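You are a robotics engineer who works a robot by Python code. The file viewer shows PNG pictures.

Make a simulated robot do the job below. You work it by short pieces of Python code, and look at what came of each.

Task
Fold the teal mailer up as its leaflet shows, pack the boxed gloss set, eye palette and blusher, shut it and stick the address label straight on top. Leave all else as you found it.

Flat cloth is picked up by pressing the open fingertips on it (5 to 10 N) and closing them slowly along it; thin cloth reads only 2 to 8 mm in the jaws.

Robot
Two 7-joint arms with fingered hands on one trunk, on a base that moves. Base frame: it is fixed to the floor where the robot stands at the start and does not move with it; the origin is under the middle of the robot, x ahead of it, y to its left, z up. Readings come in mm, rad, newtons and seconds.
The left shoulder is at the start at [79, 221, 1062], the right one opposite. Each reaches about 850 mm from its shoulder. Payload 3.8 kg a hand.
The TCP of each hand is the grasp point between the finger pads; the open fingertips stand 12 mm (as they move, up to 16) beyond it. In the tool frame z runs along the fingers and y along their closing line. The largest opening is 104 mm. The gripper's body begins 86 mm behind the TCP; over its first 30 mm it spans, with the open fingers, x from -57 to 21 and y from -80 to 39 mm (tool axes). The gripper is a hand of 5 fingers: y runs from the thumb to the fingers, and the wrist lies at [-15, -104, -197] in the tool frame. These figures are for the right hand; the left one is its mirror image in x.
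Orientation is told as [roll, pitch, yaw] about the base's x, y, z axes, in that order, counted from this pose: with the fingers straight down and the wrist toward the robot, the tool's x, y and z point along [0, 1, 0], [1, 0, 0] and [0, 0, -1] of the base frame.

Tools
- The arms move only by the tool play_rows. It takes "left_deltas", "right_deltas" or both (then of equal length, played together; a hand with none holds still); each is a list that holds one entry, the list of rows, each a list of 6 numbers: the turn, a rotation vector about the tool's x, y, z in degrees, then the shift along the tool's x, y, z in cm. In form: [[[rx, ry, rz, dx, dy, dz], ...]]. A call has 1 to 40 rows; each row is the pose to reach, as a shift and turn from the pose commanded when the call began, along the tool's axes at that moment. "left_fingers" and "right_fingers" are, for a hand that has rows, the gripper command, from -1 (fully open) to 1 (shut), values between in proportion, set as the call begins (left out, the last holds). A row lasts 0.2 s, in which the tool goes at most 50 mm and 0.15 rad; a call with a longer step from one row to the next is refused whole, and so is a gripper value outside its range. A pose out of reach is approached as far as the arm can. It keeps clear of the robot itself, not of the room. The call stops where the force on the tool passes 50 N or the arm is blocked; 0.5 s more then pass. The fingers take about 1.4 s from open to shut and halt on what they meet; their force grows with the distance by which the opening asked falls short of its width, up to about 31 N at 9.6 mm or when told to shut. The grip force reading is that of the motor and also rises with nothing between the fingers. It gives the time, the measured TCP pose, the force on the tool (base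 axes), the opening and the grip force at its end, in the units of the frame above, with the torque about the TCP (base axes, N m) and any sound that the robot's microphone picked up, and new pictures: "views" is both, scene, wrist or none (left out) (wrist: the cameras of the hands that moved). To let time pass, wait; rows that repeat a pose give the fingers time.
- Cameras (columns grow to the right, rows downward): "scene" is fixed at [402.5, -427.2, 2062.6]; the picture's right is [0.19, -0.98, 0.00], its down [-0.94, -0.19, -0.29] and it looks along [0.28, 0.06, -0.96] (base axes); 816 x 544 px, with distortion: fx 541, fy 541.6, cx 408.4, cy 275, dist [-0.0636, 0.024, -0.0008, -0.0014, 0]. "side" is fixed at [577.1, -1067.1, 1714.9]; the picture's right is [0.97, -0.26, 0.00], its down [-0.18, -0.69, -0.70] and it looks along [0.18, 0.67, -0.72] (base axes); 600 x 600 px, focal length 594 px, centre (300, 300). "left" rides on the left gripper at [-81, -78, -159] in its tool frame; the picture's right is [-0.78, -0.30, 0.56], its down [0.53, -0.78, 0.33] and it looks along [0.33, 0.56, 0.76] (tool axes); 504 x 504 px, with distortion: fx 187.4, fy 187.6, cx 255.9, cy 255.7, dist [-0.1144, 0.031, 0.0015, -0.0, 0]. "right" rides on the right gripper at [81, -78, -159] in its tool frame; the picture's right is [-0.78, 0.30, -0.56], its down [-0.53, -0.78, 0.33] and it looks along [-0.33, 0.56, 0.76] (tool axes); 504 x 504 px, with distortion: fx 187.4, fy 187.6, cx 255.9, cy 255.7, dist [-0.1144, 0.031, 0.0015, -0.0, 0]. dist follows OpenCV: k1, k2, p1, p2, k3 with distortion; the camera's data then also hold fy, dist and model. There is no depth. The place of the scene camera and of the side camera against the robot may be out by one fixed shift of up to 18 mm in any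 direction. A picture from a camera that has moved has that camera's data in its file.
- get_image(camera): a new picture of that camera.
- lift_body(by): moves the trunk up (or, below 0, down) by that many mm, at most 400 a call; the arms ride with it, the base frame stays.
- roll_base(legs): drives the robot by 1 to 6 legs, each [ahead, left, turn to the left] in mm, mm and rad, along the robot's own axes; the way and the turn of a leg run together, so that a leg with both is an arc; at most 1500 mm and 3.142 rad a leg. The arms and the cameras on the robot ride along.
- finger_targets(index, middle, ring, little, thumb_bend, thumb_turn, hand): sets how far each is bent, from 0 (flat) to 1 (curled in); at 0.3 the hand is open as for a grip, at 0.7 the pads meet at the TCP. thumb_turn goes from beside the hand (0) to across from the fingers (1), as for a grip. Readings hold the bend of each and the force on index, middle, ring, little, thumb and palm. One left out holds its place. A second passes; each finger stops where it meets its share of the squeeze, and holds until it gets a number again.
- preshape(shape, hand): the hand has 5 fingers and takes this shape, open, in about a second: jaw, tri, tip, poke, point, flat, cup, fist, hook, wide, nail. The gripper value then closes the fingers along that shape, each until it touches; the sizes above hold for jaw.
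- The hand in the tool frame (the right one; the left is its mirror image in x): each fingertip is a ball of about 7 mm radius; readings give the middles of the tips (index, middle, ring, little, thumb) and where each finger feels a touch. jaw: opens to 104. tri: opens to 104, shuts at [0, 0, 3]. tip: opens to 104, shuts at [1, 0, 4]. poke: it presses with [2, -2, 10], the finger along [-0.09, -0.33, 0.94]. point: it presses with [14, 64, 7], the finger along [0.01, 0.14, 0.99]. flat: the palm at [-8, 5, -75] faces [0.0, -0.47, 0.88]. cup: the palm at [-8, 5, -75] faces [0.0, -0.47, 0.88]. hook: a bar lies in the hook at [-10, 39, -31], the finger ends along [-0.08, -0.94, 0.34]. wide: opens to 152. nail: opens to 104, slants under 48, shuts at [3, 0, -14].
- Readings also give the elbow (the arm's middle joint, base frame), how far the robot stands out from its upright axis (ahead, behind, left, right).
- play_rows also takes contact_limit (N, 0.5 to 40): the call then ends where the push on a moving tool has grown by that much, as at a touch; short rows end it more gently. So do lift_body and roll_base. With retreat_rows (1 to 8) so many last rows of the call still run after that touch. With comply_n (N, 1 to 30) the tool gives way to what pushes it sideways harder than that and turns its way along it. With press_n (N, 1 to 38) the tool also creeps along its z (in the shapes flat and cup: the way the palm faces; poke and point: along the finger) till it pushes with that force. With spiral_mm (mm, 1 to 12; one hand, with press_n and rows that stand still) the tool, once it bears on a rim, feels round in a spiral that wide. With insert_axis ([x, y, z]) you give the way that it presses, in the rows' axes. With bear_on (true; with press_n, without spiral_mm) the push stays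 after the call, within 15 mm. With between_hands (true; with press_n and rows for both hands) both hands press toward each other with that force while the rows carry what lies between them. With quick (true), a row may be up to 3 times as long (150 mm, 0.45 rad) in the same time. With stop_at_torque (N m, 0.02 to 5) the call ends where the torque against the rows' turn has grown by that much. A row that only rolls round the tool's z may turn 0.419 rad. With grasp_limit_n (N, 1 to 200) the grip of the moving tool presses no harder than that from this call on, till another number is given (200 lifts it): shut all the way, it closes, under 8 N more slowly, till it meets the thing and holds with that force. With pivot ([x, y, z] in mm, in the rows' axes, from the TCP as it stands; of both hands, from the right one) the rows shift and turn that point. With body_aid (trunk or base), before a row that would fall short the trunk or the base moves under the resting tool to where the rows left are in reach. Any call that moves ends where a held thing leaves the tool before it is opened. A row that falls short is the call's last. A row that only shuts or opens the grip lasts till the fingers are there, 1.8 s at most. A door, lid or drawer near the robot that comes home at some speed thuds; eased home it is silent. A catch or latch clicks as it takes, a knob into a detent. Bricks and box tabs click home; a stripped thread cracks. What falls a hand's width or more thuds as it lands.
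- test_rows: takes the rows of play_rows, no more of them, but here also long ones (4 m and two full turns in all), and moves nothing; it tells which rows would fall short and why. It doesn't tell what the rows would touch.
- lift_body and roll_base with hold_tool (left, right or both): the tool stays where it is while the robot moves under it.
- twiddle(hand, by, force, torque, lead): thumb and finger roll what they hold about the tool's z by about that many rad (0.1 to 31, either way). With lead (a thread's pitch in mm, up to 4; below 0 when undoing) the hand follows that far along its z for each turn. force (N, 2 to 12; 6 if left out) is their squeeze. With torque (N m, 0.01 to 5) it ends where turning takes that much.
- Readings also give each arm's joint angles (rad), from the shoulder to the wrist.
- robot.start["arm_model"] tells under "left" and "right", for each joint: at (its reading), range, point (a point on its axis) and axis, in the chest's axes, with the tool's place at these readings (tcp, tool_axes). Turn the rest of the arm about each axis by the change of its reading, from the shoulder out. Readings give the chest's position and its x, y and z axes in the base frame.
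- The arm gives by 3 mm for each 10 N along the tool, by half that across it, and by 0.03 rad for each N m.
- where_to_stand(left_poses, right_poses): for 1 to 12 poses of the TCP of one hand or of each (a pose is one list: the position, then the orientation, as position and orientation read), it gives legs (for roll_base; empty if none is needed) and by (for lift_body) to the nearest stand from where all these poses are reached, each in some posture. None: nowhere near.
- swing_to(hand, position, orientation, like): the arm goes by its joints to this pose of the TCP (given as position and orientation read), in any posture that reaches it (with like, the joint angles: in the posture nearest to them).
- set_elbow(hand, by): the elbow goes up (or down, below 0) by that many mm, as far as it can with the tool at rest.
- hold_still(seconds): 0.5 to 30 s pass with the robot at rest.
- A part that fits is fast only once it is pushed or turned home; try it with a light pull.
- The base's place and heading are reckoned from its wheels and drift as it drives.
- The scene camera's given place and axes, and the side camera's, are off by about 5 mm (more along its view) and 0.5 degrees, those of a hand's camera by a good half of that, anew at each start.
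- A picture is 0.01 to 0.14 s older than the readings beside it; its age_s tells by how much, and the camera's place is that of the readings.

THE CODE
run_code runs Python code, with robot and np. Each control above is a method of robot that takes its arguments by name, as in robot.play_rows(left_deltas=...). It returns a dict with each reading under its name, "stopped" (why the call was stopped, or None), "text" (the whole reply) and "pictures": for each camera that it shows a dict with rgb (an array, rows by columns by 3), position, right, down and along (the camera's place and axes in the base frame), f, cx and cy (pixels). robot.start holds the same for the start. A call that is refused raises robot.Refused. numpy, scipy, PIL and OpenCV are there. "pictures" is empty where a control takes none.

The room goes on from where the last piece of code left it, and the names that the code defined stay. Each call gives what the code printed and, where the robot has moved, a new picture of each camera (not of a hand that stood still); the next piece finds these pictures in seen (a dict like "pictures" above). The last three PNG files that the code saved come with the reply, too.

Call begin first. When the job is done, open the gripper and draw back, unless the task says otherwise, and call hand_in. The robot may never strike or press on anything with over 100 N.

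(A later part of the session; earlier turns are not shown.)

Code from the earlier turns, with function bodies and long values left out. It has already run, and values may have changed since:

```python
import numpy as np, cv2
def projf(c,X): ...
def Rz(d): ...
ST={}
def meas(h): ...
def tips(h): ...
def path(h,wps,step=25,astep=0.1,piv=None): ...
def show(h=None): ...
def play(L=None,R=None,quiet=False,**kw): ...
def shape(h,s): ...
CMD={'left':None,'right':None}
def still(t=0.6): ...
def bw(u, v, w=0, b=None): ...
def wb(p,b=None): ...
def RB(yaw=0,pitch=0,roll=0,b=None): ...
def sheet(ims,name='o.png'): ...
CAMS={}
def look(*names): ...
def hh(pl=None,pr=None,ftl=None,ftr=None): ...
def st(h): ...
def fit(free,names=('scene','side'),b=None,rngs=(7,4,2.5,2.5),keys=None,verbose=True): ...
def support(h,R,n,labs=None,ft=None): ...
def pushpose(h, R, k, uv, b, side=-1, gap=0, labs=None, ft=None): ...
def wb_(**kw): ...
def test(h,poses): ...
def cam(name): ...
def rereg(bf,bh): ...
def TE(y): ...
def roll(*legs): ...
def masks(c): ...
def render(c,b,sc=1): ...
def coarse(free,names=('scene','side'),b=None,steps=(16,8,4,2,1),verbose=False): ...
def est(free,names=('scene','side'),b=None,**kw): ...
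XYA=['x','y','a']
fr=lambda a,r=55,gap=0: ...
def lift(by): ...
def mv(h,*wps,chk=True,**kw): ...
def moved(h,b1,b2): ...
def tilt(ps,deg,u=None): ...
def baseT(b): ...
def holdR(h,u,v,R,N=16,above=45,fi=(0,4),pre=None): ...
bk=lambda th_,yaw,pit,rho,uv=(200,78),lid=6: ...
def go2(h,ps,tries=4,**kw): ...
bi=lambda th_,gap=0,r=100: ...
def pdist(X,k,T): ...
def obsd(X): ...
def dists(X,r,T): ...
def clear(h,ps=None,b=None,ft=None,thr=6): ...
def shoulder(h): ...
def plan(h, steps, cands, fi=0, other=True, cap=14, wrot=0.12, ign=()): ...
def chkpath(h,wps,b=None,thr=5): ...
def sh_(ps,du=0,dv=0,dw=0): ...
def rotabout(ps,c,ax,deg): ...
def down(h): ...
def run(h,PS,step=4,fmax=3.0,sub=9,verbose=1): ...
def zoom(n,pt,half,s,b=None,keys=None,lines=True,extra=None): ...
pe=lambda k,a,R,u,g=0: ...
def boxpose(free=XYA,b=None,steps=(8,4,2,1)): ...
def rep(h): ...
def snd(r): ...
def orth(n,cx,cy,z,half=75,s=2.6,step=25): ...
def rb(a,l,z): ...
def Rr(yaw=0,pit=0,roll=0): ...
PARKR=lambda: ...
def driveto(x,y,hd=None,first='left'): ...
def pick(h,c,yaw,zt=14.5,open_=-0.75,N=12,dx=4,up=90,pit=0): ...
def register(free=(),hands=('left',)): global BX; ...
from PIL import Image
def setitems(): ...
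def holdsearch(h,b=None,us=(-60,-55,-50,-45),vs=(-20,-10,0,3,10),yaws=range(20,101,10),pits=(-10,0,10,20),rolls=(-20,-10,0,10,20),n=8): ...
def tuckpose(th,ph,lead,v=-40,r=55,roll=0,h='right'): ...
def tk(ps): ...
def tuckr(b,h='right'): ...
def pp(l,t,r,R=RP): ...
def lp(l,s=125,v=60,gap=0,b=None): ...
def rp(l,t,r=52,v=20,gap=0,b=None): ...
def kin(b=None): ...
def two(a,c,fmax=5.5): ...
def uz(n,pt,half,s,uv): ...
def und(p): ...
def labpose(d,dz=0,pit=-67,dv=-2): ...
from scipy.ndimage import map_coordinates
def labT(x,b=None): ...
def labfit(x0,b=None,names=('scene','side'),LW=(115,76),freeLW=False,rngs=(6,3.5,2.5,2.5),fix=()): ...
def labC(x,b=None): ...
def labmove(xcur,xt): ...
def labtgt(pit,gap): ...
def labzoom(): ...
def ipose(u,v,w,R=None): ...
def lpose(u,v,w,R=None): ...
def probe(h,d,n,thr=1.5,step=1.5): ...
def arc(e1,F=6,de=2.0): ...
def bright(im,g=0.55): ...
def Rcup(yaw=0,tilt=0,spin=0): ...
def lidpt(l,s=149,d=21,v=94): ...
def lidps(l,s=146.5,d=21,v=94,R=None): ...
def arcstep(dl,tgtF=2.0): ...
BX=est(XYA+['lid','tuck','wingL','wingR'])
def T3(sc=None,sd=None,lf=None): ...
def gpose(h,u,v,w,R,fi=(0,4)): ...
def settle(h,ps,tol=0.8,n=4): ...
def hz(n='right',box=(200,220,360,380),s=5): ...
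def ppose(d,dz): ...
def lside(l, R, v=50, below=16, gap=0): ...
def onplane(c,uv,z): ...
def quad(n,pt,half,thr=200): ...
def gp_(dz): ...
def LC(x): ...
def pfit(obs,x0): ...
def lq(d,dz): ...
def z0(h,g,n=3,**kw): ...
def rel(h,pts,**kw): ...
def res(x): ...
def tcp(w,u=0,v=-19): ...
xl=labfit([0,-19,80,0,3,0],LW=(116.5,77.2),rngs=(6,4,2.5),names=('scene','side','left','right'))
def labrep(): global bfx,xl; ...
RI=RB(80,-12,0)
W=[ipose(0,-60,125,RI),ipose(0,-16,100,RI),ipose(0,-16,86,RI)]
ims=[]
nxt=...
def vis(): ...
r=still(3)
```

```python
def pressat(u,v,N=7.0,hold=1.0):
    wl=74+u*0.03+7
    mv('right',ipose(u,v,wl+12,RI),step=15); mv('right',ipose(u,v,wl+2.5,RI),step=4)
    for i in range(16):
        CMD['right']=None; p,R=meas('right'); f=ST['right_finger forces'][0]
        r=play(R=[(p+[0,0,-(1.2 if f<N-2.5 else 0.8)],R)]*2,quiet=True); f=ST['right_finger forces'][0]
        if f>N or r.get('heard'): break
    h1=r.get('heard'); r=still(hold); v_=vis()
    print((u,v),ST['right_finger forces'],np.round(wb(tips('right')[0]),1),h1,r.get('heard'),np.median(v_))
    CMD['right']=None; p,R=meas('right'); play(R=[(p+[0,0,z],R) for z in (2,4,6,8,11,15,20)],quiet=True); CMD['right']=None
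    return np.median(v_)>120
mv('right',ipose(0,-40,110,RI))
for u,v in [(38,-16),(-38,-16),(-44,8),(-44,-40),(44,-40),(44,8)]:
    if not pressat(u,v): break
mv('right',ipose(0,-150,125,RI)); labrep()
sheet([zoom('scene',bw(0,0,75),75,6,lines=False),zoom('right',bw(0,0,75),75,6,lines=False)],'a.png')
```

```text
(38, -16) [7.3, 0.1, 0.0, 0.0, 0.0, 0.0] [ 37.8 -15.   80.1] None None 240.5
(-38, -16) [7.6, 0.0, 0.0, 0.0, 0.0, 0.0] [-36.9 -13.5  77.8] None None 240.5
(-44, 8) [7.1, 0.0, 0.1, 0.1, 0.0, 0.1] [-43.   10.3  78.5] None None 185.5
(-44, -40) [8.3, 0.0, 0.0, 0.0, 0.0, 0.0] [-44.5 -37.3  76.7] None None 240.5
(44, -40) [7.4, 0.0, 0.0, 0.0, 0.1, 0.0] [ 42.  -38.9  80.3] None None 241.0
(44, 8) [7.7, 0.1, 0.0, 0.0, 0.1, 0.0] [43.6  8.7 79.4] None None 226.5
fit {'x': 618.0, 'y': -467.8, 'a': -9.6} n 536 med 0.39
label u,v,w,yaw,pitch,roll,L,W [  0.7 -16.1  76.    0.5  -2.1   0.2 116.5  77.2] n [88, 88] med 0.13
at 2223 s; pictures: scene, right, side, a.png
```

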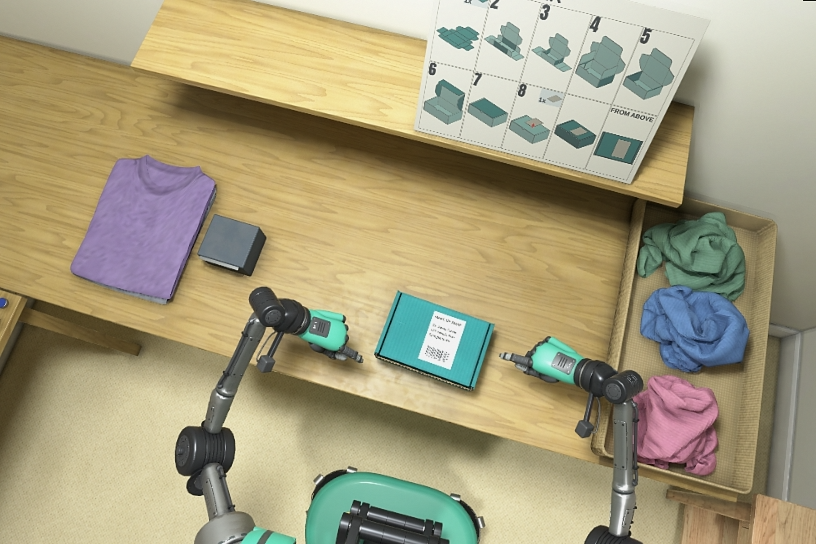

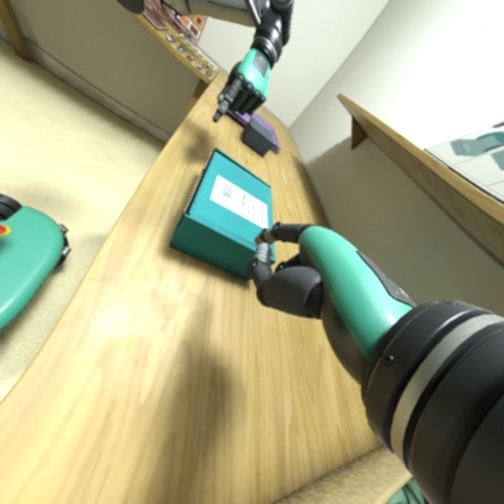

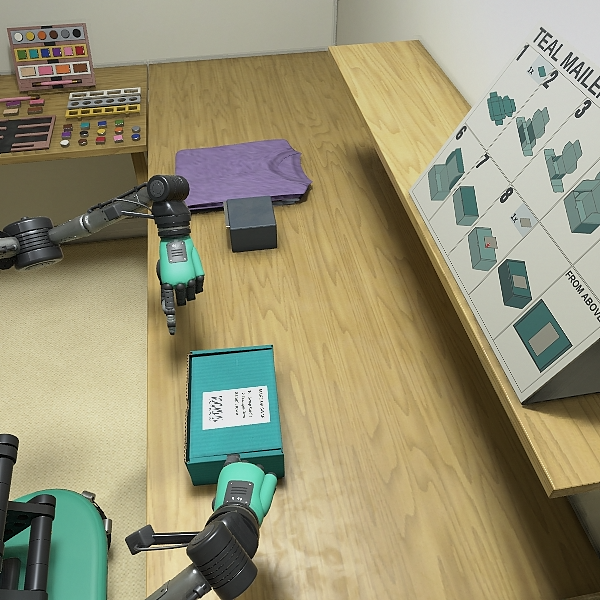

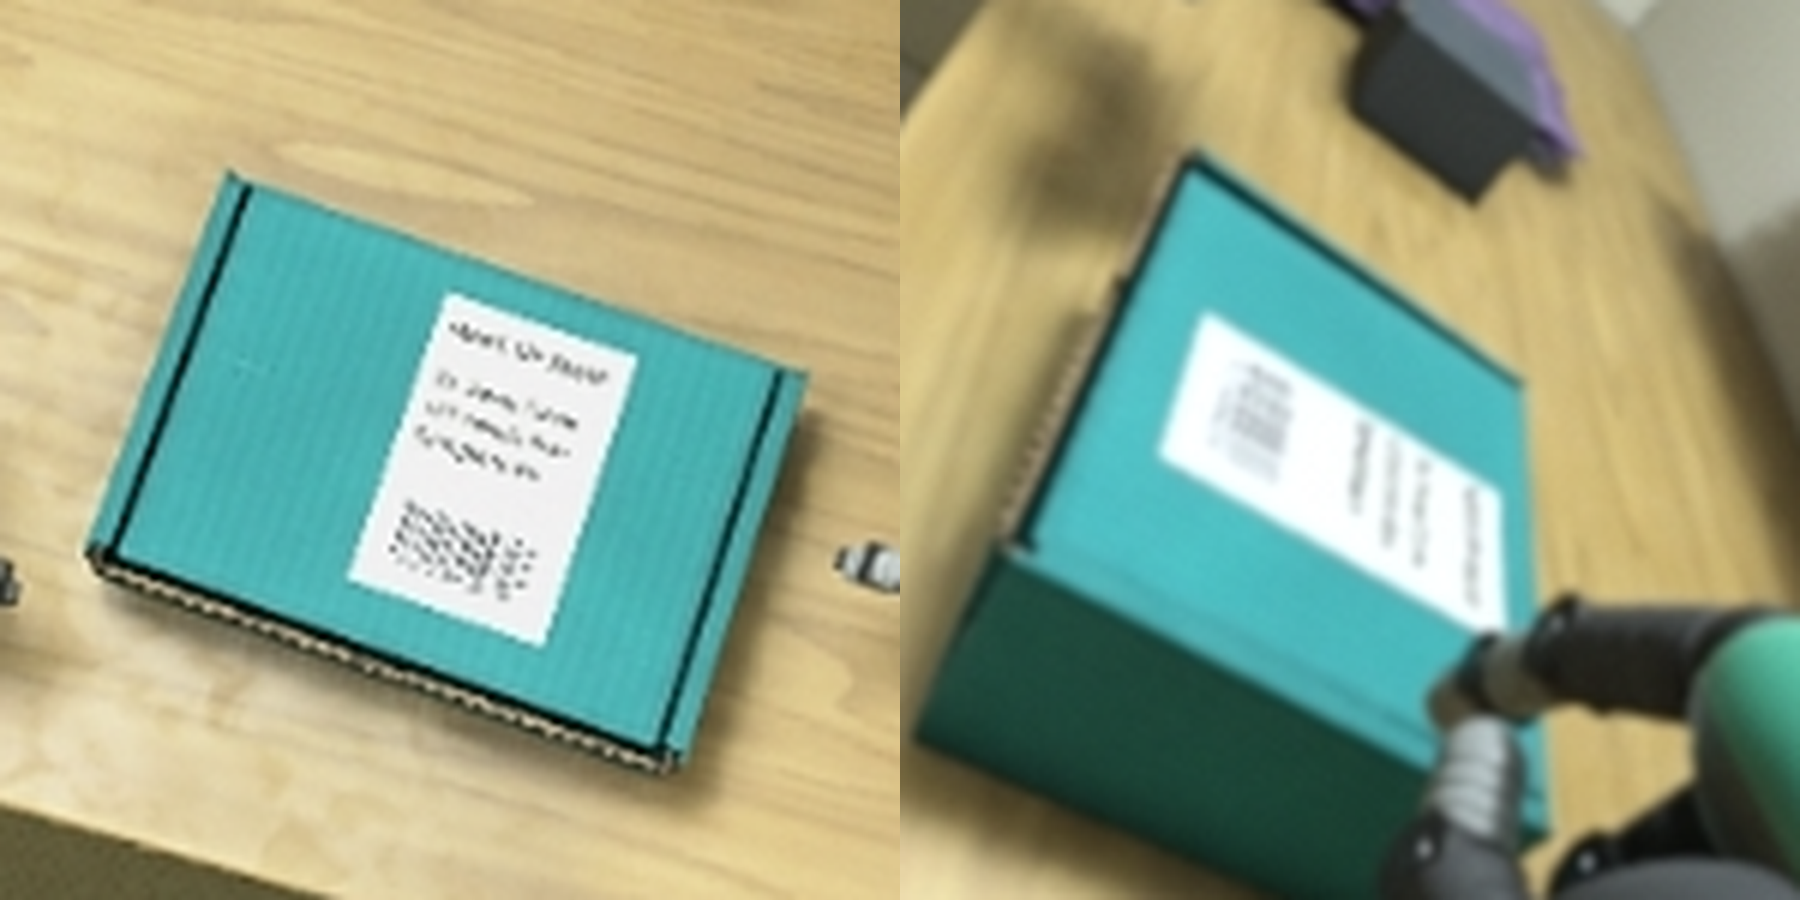

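```python
mv('right',ipose(-20,-190,135,RI))
RN=RB(-90,27,0); ftl=np.array(ST['left_fingertips'][0])
W=[lpose(-10,110,130,RB(-88,12,0)),lpose(0,33,105,RN),lpose(0,33,86,RN)]
print(chkpath('left',W,thr=8),hh(pl=W[-1])[0],test('left',path('left',W,40,0.2)).split('\n')[0])
mv('left',*W[:2],step=15); mv('left',W[2],step=4)
r=still(1.5); F0=np.array(ST['left_wrist_force'])
for i in range(12):
    CMD['left']=None; p,R=meas('left'); r=play(L=[(p+[0,0,-0.8],R)]*2,quiet=True)
    if ST['left_finger forces'][0]>0.7: break
print(np.round(wb(tips('left')[0]),1),ST['left_finger forces'],r.get('left_touch'),ST['left_fingertips'][0])
labrep(); sheet([zoom('side',bw(0,15,80),40,10,lines=False),zoom('right',bw(0,20,80),40,10,lines=False)],'a.png')
```

```text
{'lid:t0': 6} 195 every row is in reach
[-2.1 33.  80.6] [2.2, 0.0, 0.1, 0.0, 0.1, 0.0] [[-9.4, 68.7, 4.8], None, None, None, None] [-14.6, 62.9, -0.2]
fit {'x': 617.9, 'y': -468.4, 'a': -9.7} n 455 med 0.36
label u,v,w,yaw,pitch,roll,L,W [  0.7 -15.4  75.9   0.5  -2.   -0.1 116.5  77.2] n [72, 71] med 0.14
at 2234 s; pictures: scene, right, left, side, a.png
```

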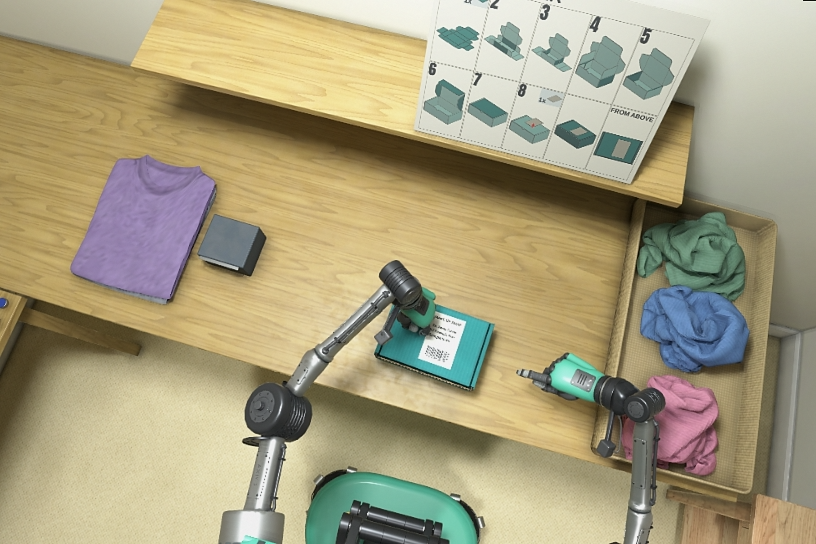

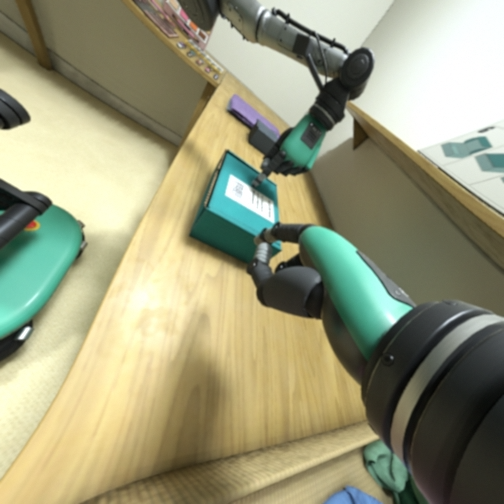

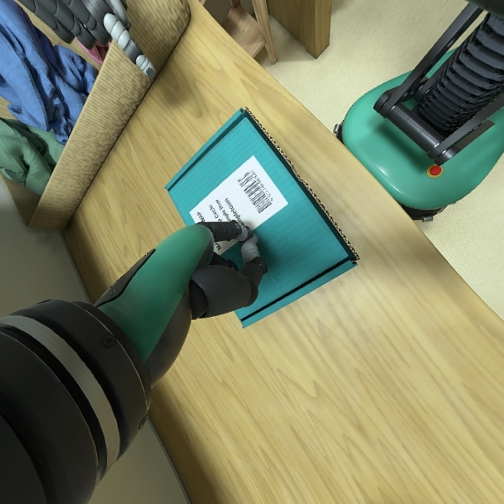

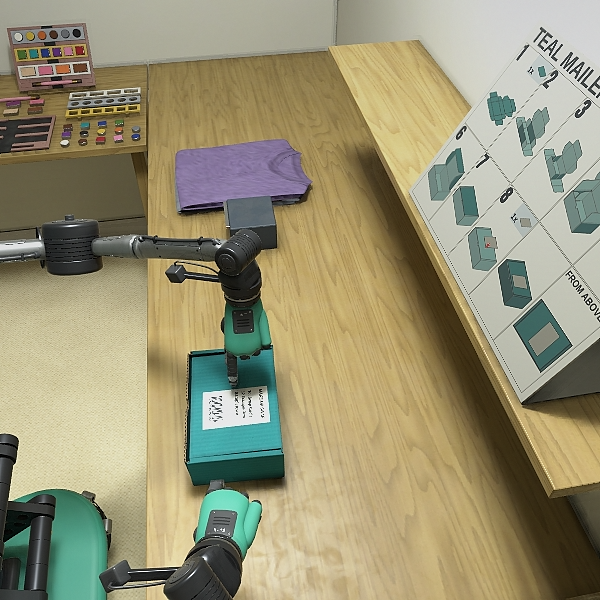

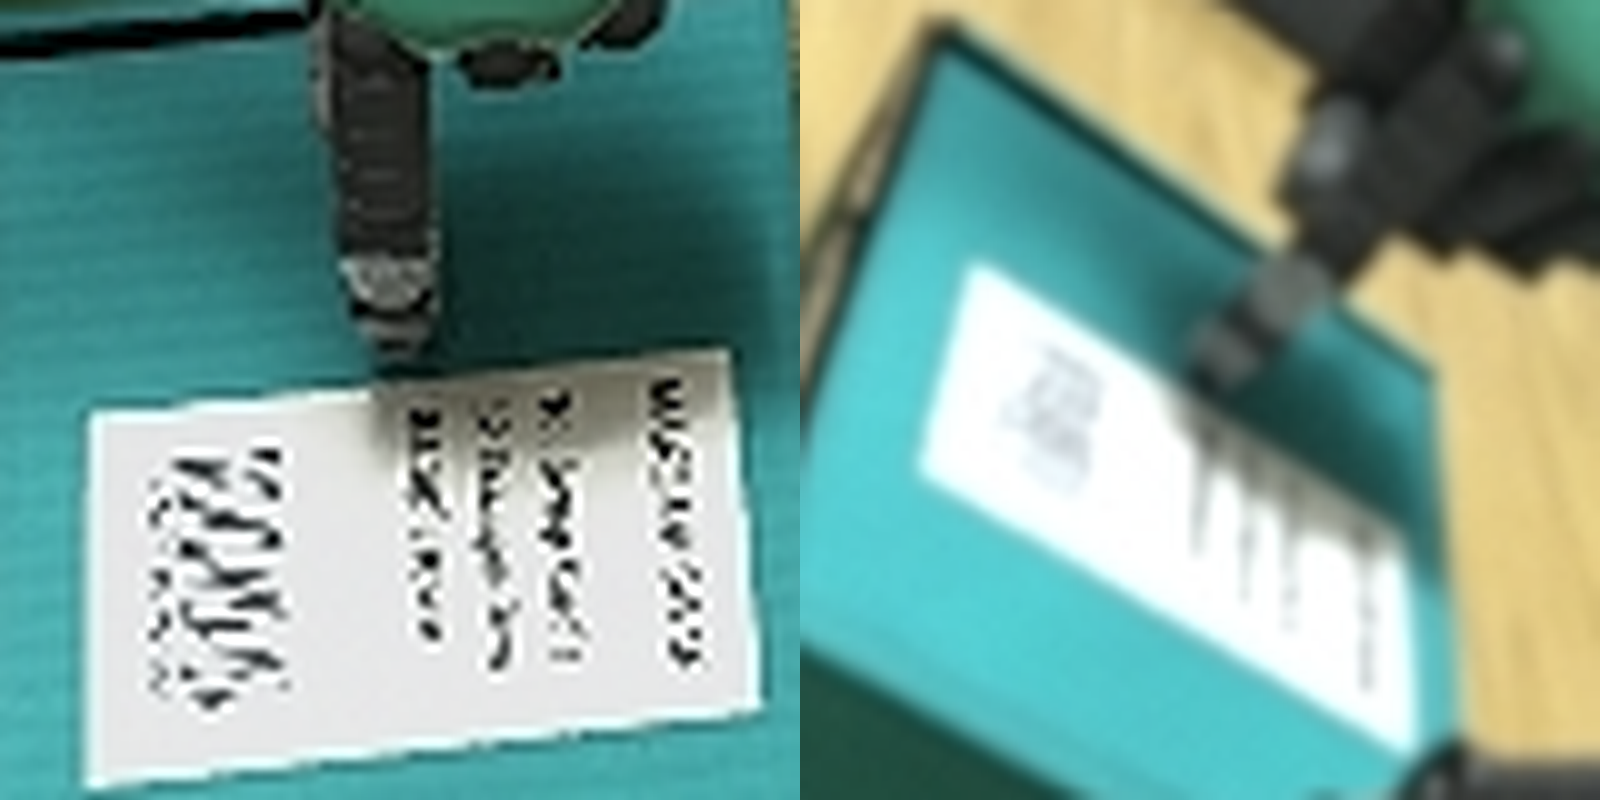

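```python
ev=Rz(BX['a'])@np.array([0,1.,0]); Bref=dict(BX)
for i in range(9):
    CMD['left']=None; p,R=meas('left'); r=play(L=[(p-ev*0.75,R),(p-ev*1.5,R)],quiet=True)
    r=still(0.8); F=Rz(-BX['a'])@(np.array(ST['left_wrist_force'])-F0); t=r.get('left_touch'); p,R=meas('left')
    print(i,'tip',np.round(wb(tips('left')[0]),1),'touch',np.round(wb(p+R@np.array(t[0])),1) if t and t[0] else None,'F',np.round(F,1),ST['left_finger forces'][0])
    look('scene','side'); xl=labfit([0,-16,76,0,-2,0],b=Bref,LW=(116.5,77.2),rngs=(5,3,2.5))
    if i==0: v0=xl[1]
    if xl[1]<v0-2.2 or F[1]>2.2 or ST['left_finger forces'][0]>5: break
labrep(); sheet([zoom('side',bw(0,15,80),40,10,lines=False),zoom('left',bw(0,0,80),50,8,lines=False)],'a.png')
```

```text
0 tip [-1.8 33.5 82.5] touch [ 2.4 29.8 74.8] F [-0.7  0.8  3.3] 3.5
label u,v,w,yaw,pitch,roll,L,W [  0.3 -15.3  75.9   0.1  -2.   -0.1 116.5  77.2] n [71, 71] med 0.14
1 tip [-1.  28.4 81.4] touch [ 3.1 26.1 74. ] F [-0.8 -0.6  1.2] 1.0
label u,v,w,yaw,pitch,roll,L,W [  0.3 -15.3  75.9   0.1  -2.1  -0.1 116.5  77.2] n [71, 70] med 0.13
2 tip [-2.9 29.  82.2] touch [ 1.2 26.9 73.6] F [-0.2  0.8  2.2] 2.2
label u,v,w,yaw,pitch,roll,L,W [  0.4 -15.3  75.9   0.1  -2.1  -0.1 116.5  77.2] n [70, 70] med 0.14
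3 tip [-2.9 28.9 82.2] touch [ 0.7 24.4 74.9] F [0.1 0.3 2.3] 2.1
label u,v,w,yaw,pitch,roll,L,W [  0.4 -15.3  75.9   0.1  -2.1  -0.1 116.5  77.2] n [70, 70] med 0.14
4 tip [-1.5 27.4 82.7] touch [ 2.6 23.  74.5] F [-2.4  0.5  1.3] 2.6
label u,v,w,yaw,pitch,roll,L,W [  0.3 -15.4  75.9   0.   -2.1  -0.2 116.5  77.2] n [70, 69] med 0.14
5 tip [-0.7 23.4 83.2] touch [ 3.4 18.9 76.6] F [-0.9  0.1  0.6] 1.2
label u,v,w,yaw,pitch,roll,L,W [  0.2 -18.5  76.    0.   -2.1  -0.3 116.5  77.2] n [70, 69] med 0.12
fit {'x': 617.5, 'y': -471.3, 'a': -9.6} n 498 med 0.41
label u,v,w,yaw,pitch,roll,L,W [  0.5 -15.7  76.    0.4  -2.1  -0.3 116.5  77.2] n [70, 70] med 0.12
at 2244 s; pictures: scene, left, side, a.png
```

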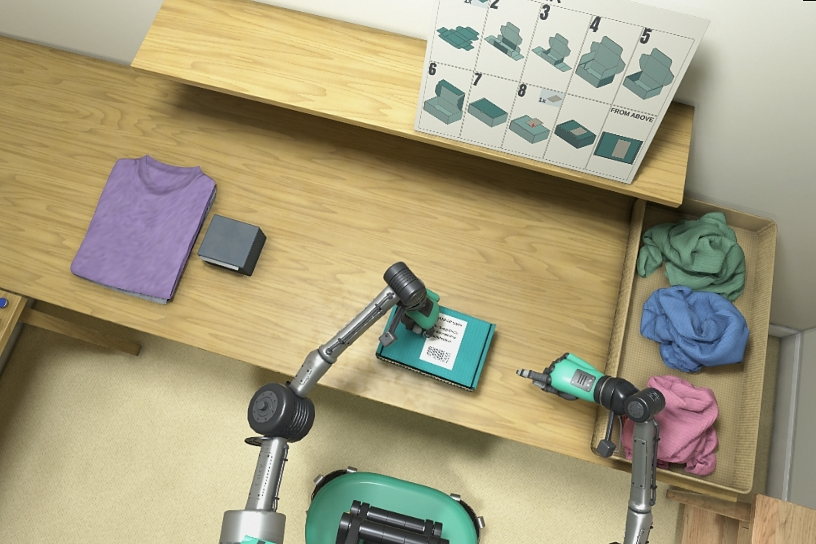

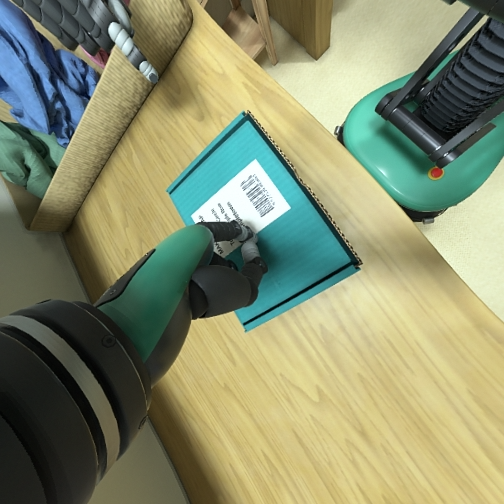

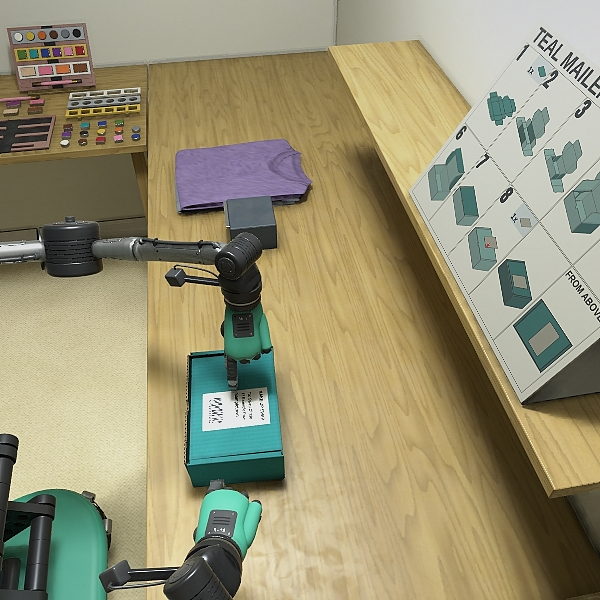

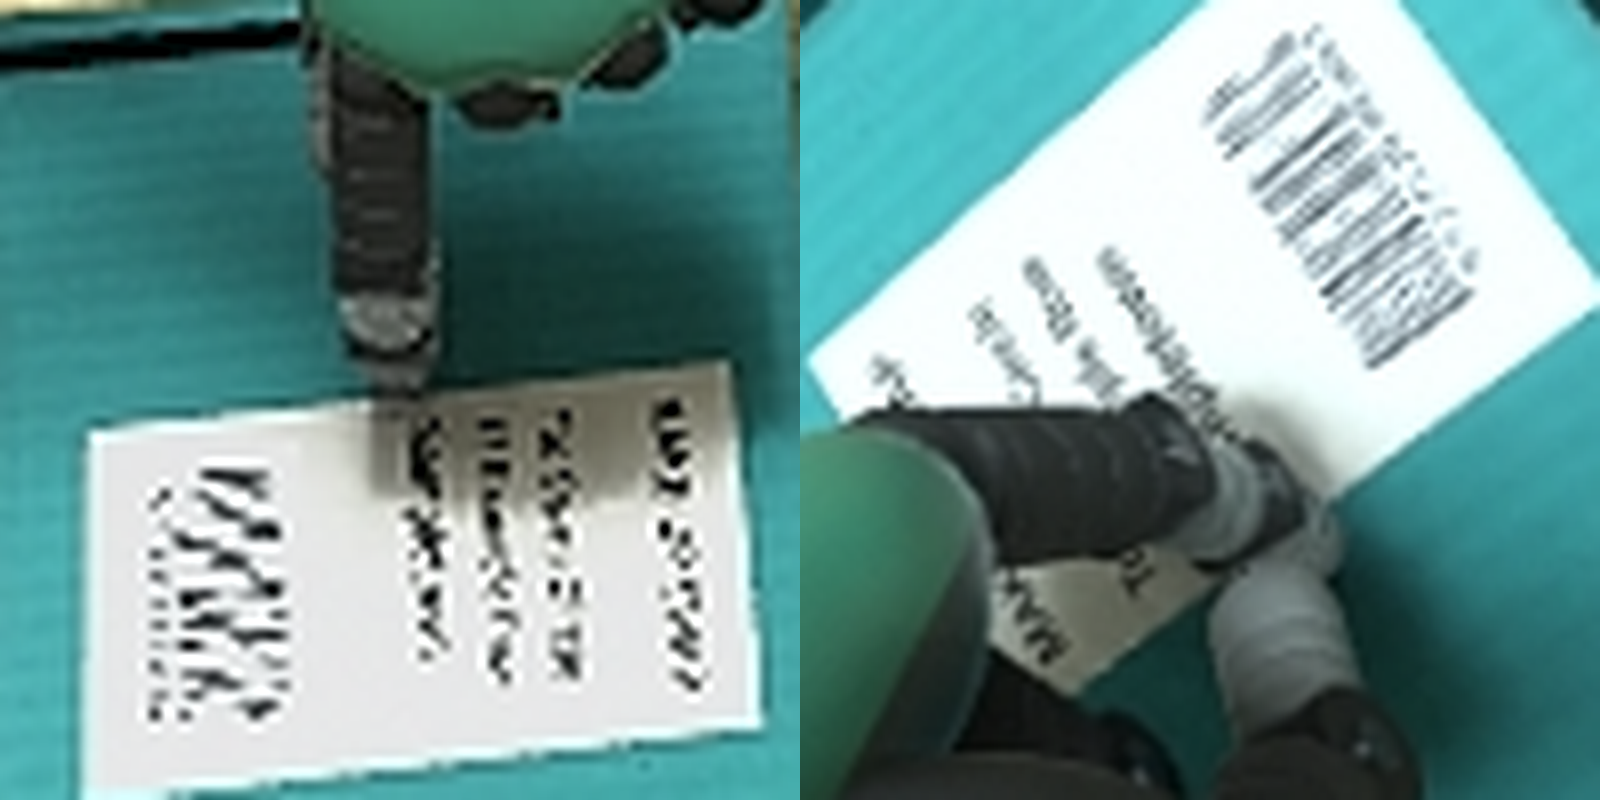

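```python
BX.update(x=617.6,y=-471.5,a=-9.5)
rel('left',[ev*0.8+[0,0,0.5],ev*1.5+[0,0,2],ev*2+[0,0,5],ev*2+[0,0,10],ev*2+[0,0,20],ev*2+[0,0,32]])
WL=[(bw(-40,150,200),RB(-75,0,0)),(bw(-110,260,210),RB(-50,-15,0))]
WR=[(bw(-110,-230,210),RB(60,-15,0))]
print(chkpath('left',WL,thr=15),chkpath('right',WR,thr=15))
mv('left',*WL); mv('right',*WR)
shape('left','jaw'); shape('right','jaw')
z0('left',-1,4,grasp_limit_n=200); z0('right',-1,4,grasp_limit_n=200)
still(5); show(); labrep()
b=fit(XYA+['lid','front','back','outL','outR'],rngs=(4,2.5,2.5))
sheet([zoom('scene',bw(0,0,60),75,6,lines=False),zoom('side',bw(0,0,60),80,5.6,lines=False)],'a.png')
s0=robot.start['pictures']['scene']['rgb']; s1=CAMS['scene']['rgb']
Image.fromarray(np.hstack([s0,s1])).save('b.png')
Image.fromarray(np.hstack([robot.start['pictures']['side']['rgb'],CAMS['side']['rgb']])).save('c.png')
```

```text
None None [ 643.9 -390.5  922.8] [0.0, 0.0, 0.0, 0.1, 0.0, 0.0] None
{} {}
-1 None None 101.4 [0.0, 0.0, 0.1, 0.0, 0.0, 0.1] None
-1 None None 96.6 [0.1, 0.0, 0.0, 0.1, 0.1, 0.1] None
L p [ 552.1 -196.5  991.7] o [ -0.1 -15.  -59.6] F [-0.4  0.6  0.2] open 101.4 ff [0.1, 0.0, 0.0, 0.1, 0.1, 0.0] q [ 43  68  -9 105 105 -74 -33]
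R p [ 470.2 -680.1  990.2] o [  0.1 -15.   50.2] F [0.6 0.6 0.2] open 96.6 ff [0.0, 0.0, 0.0, 0.1, 0.0, 0.0] q [ 31  71  -1 126  99 -66 -15]
fit {'x': 617.7, 'y': -470.7, 'a': -9.5} n 568 med 0.32
label u,v,w,yaw,pitch,roll,L,W [  0.3 -16.2  76.2   0.3  -2.    0.1 116.5  77.2] n [88, 88] med 0.12
fit {'x': 618.2, 'y': -471.1, 'a': -9.3, 'lid': (90.5, 57), 'front': (86.4, 93), 'back': (92.8, 73), 'outL': (88.1, 73), 'outR': (88.5, 63)} n 550 med 0.25
at 2262 s; pictures: scene, right, left, side, a.png, b.png, c.png
```

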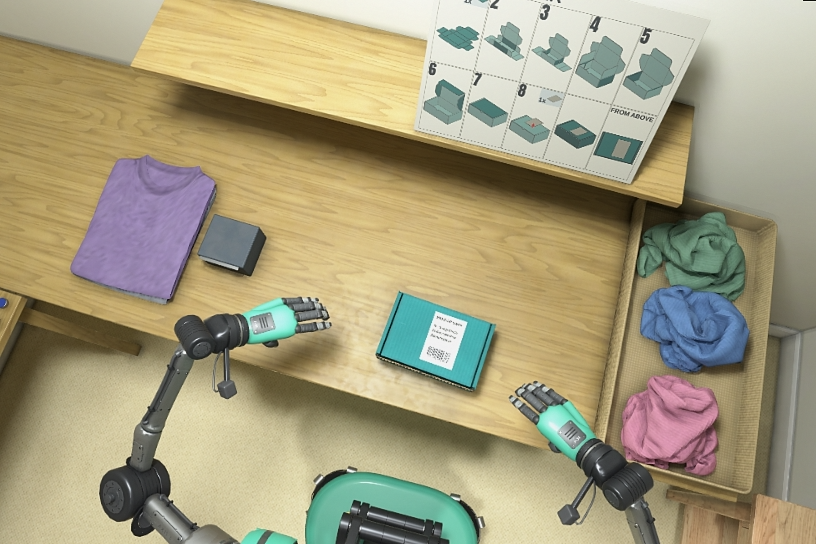

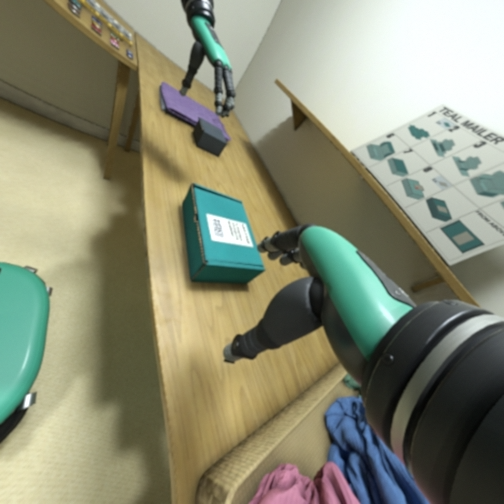

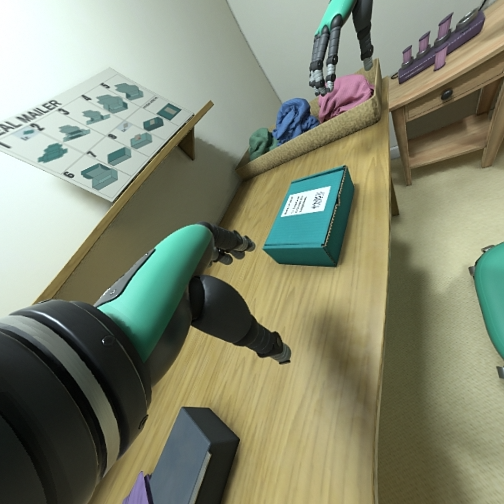

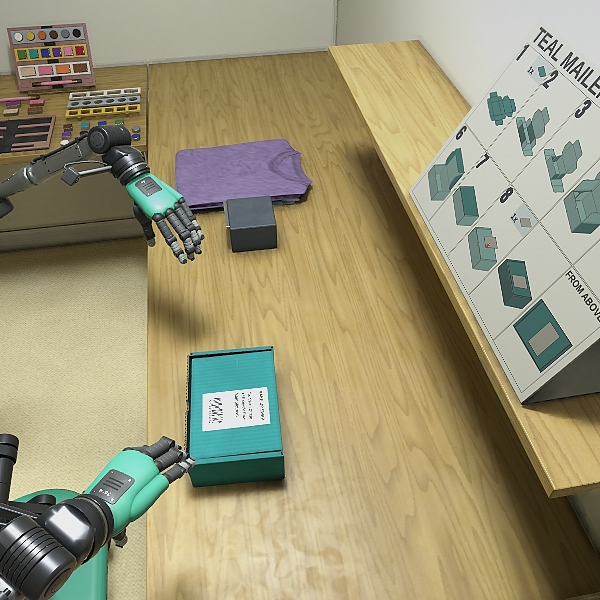

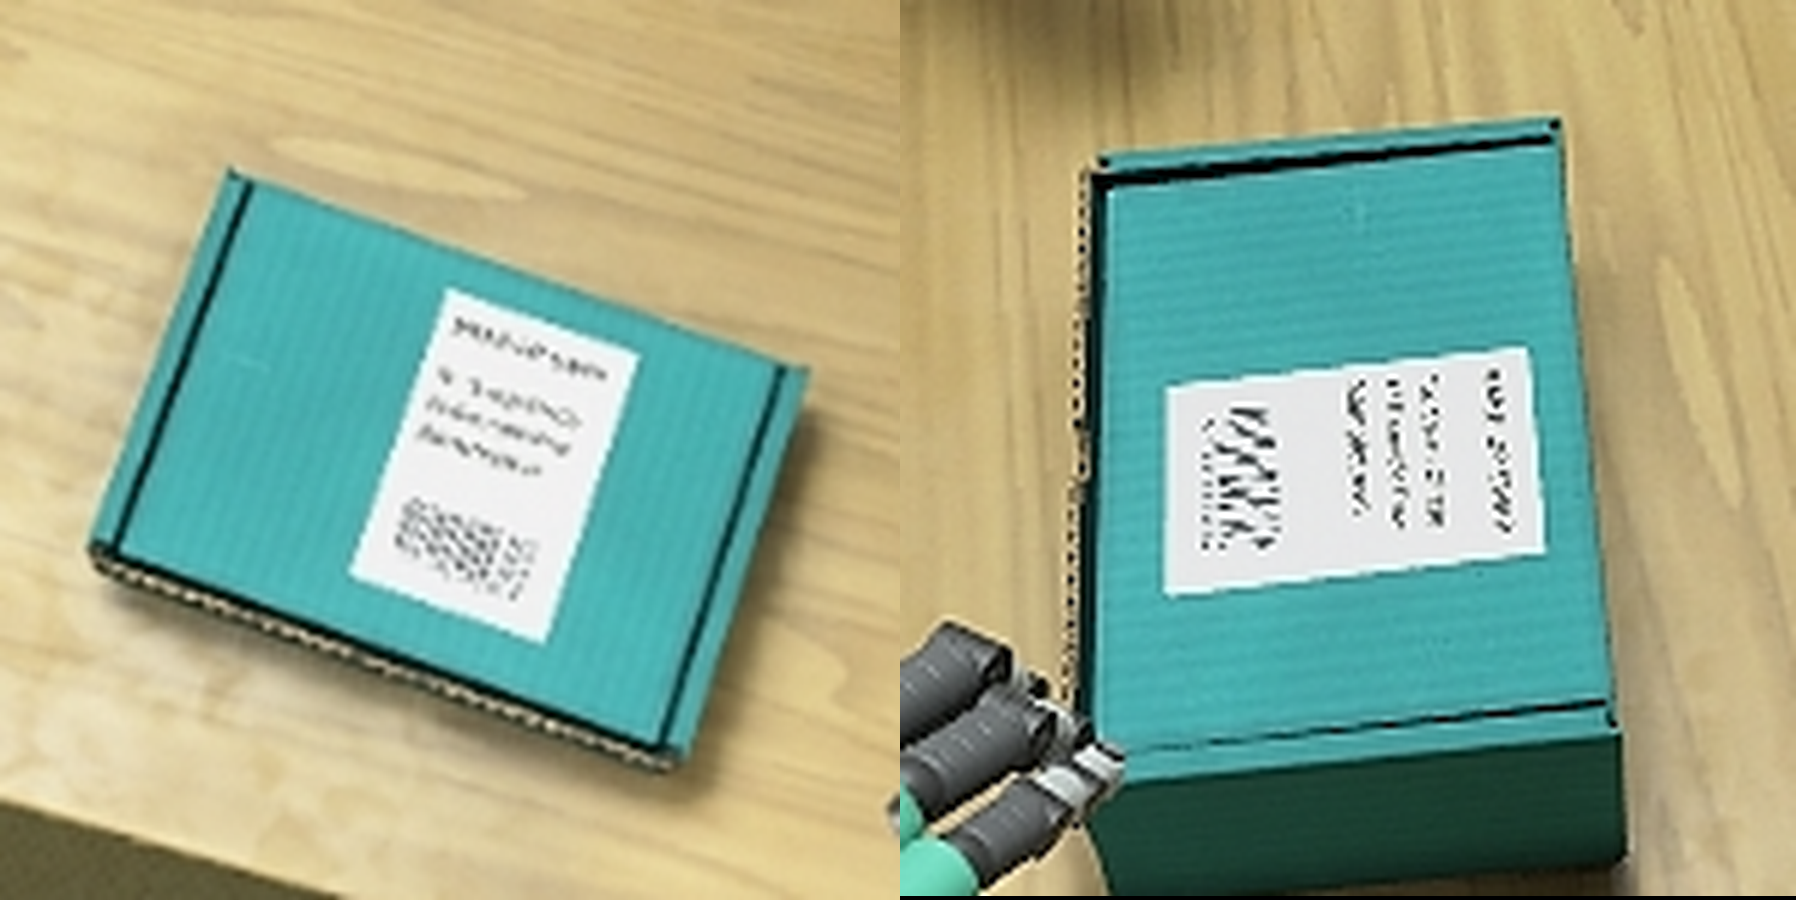

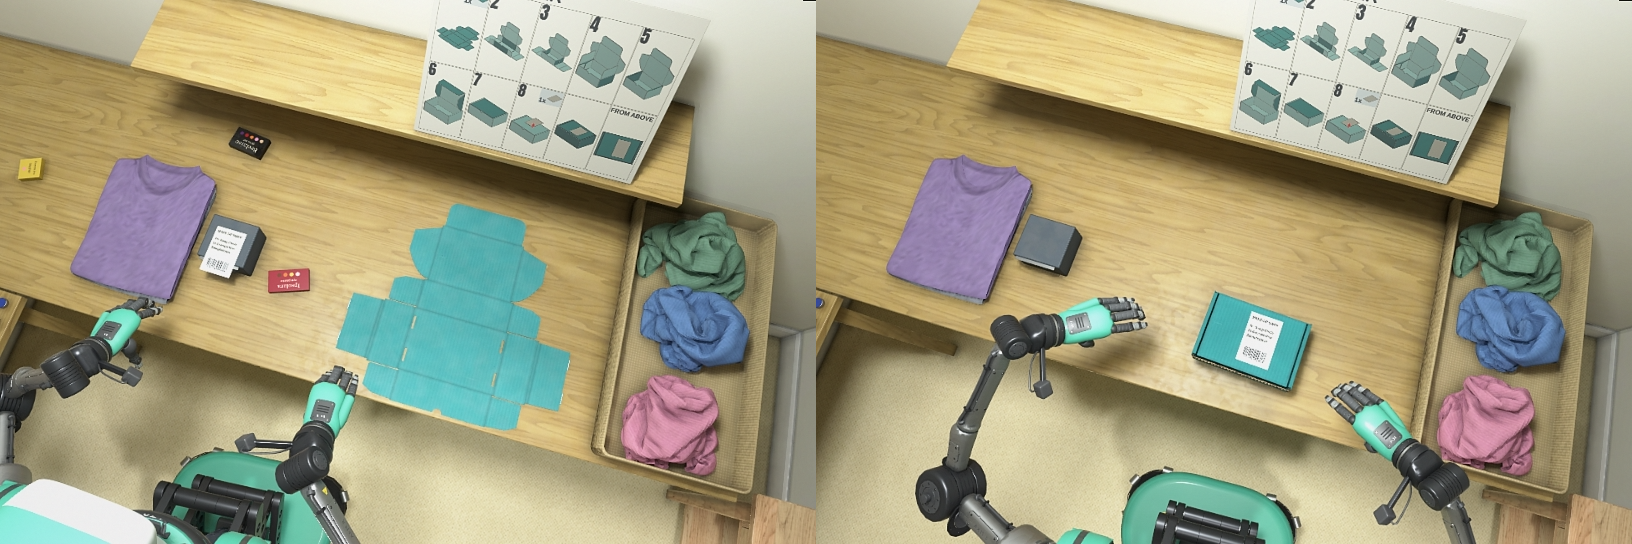

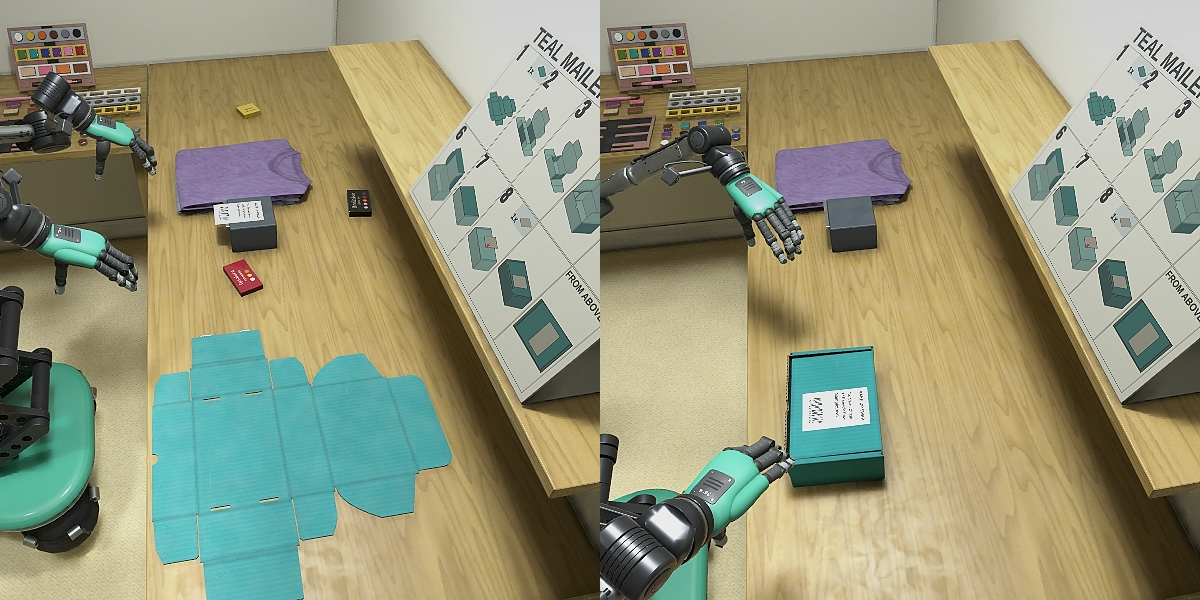

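```python
r=still(20); print(r.get('heard'))
labrep()
b=fit(XYA+['lid','front','back','outL','outR'],rngs=(4,2.5,2.5))
sheet([zoom('left',bw(0,0,50),70,6,lines=False),zoom('right',bw(0,0,50),70,6,lines=False)],'a.png')
```

```text
None
fit {'x': 617.8, 'y': -470.8, 'a': -9.4} n 557 med 0.32
label u,v,w,yaw,pitch,roll,L,W [  0.3 -16.2  76.2   0.3  -2.    0.1 116.5  77.2] n [88, 88] med 0.12
fit {'x': 618.5, 'y': -471.0, 'a': -9.3, 'lid': (90.5, 57), 'front': (86.3, 101), 'back': (93.0, 74), 'outL': (88.2, 73), 'outR': (88.4, 62)} n 566 med 0.25
at 2286 s; pictures: scene, side, a.png
```

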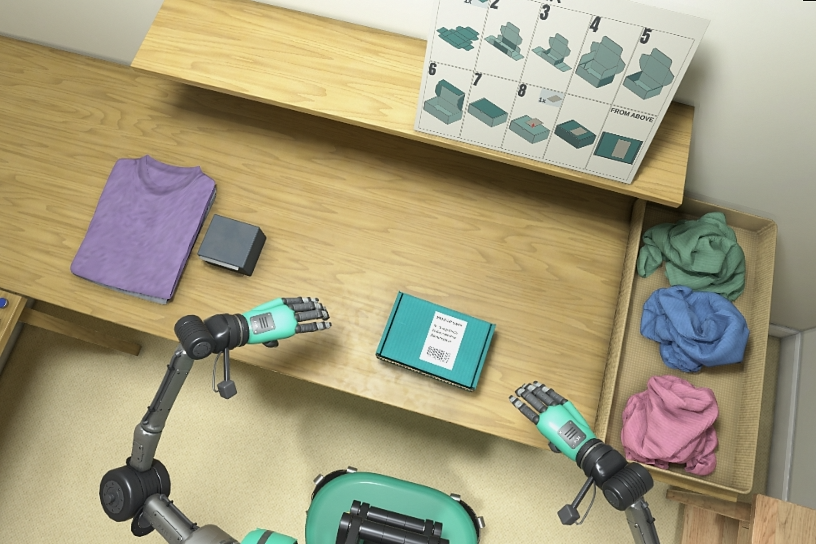

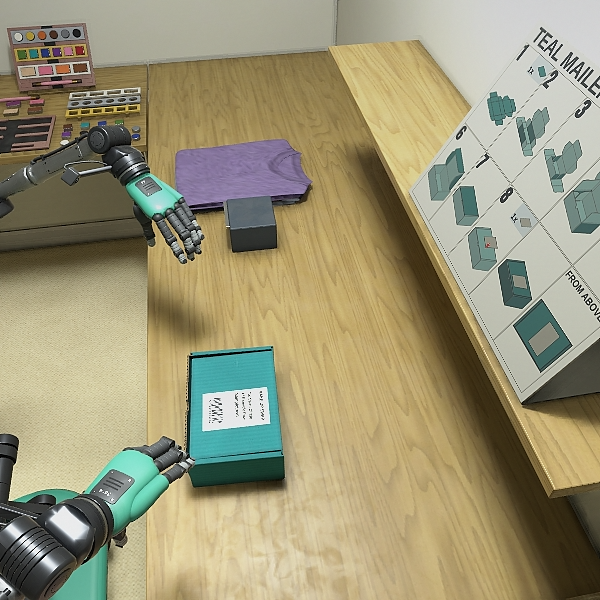

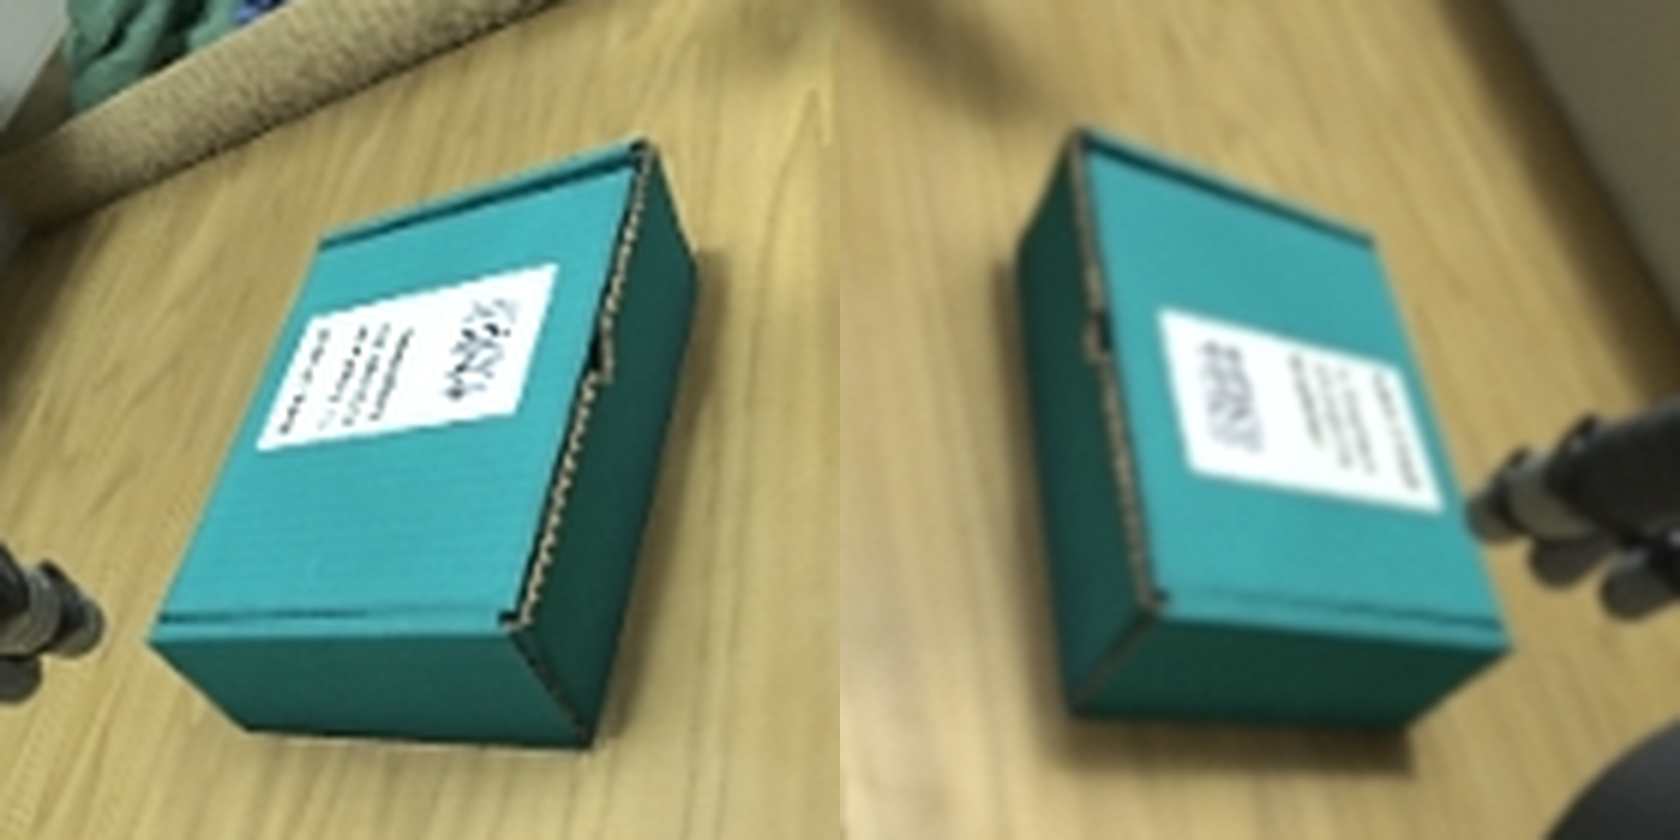

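Request:
hand_in()

```text
Handed in.
```

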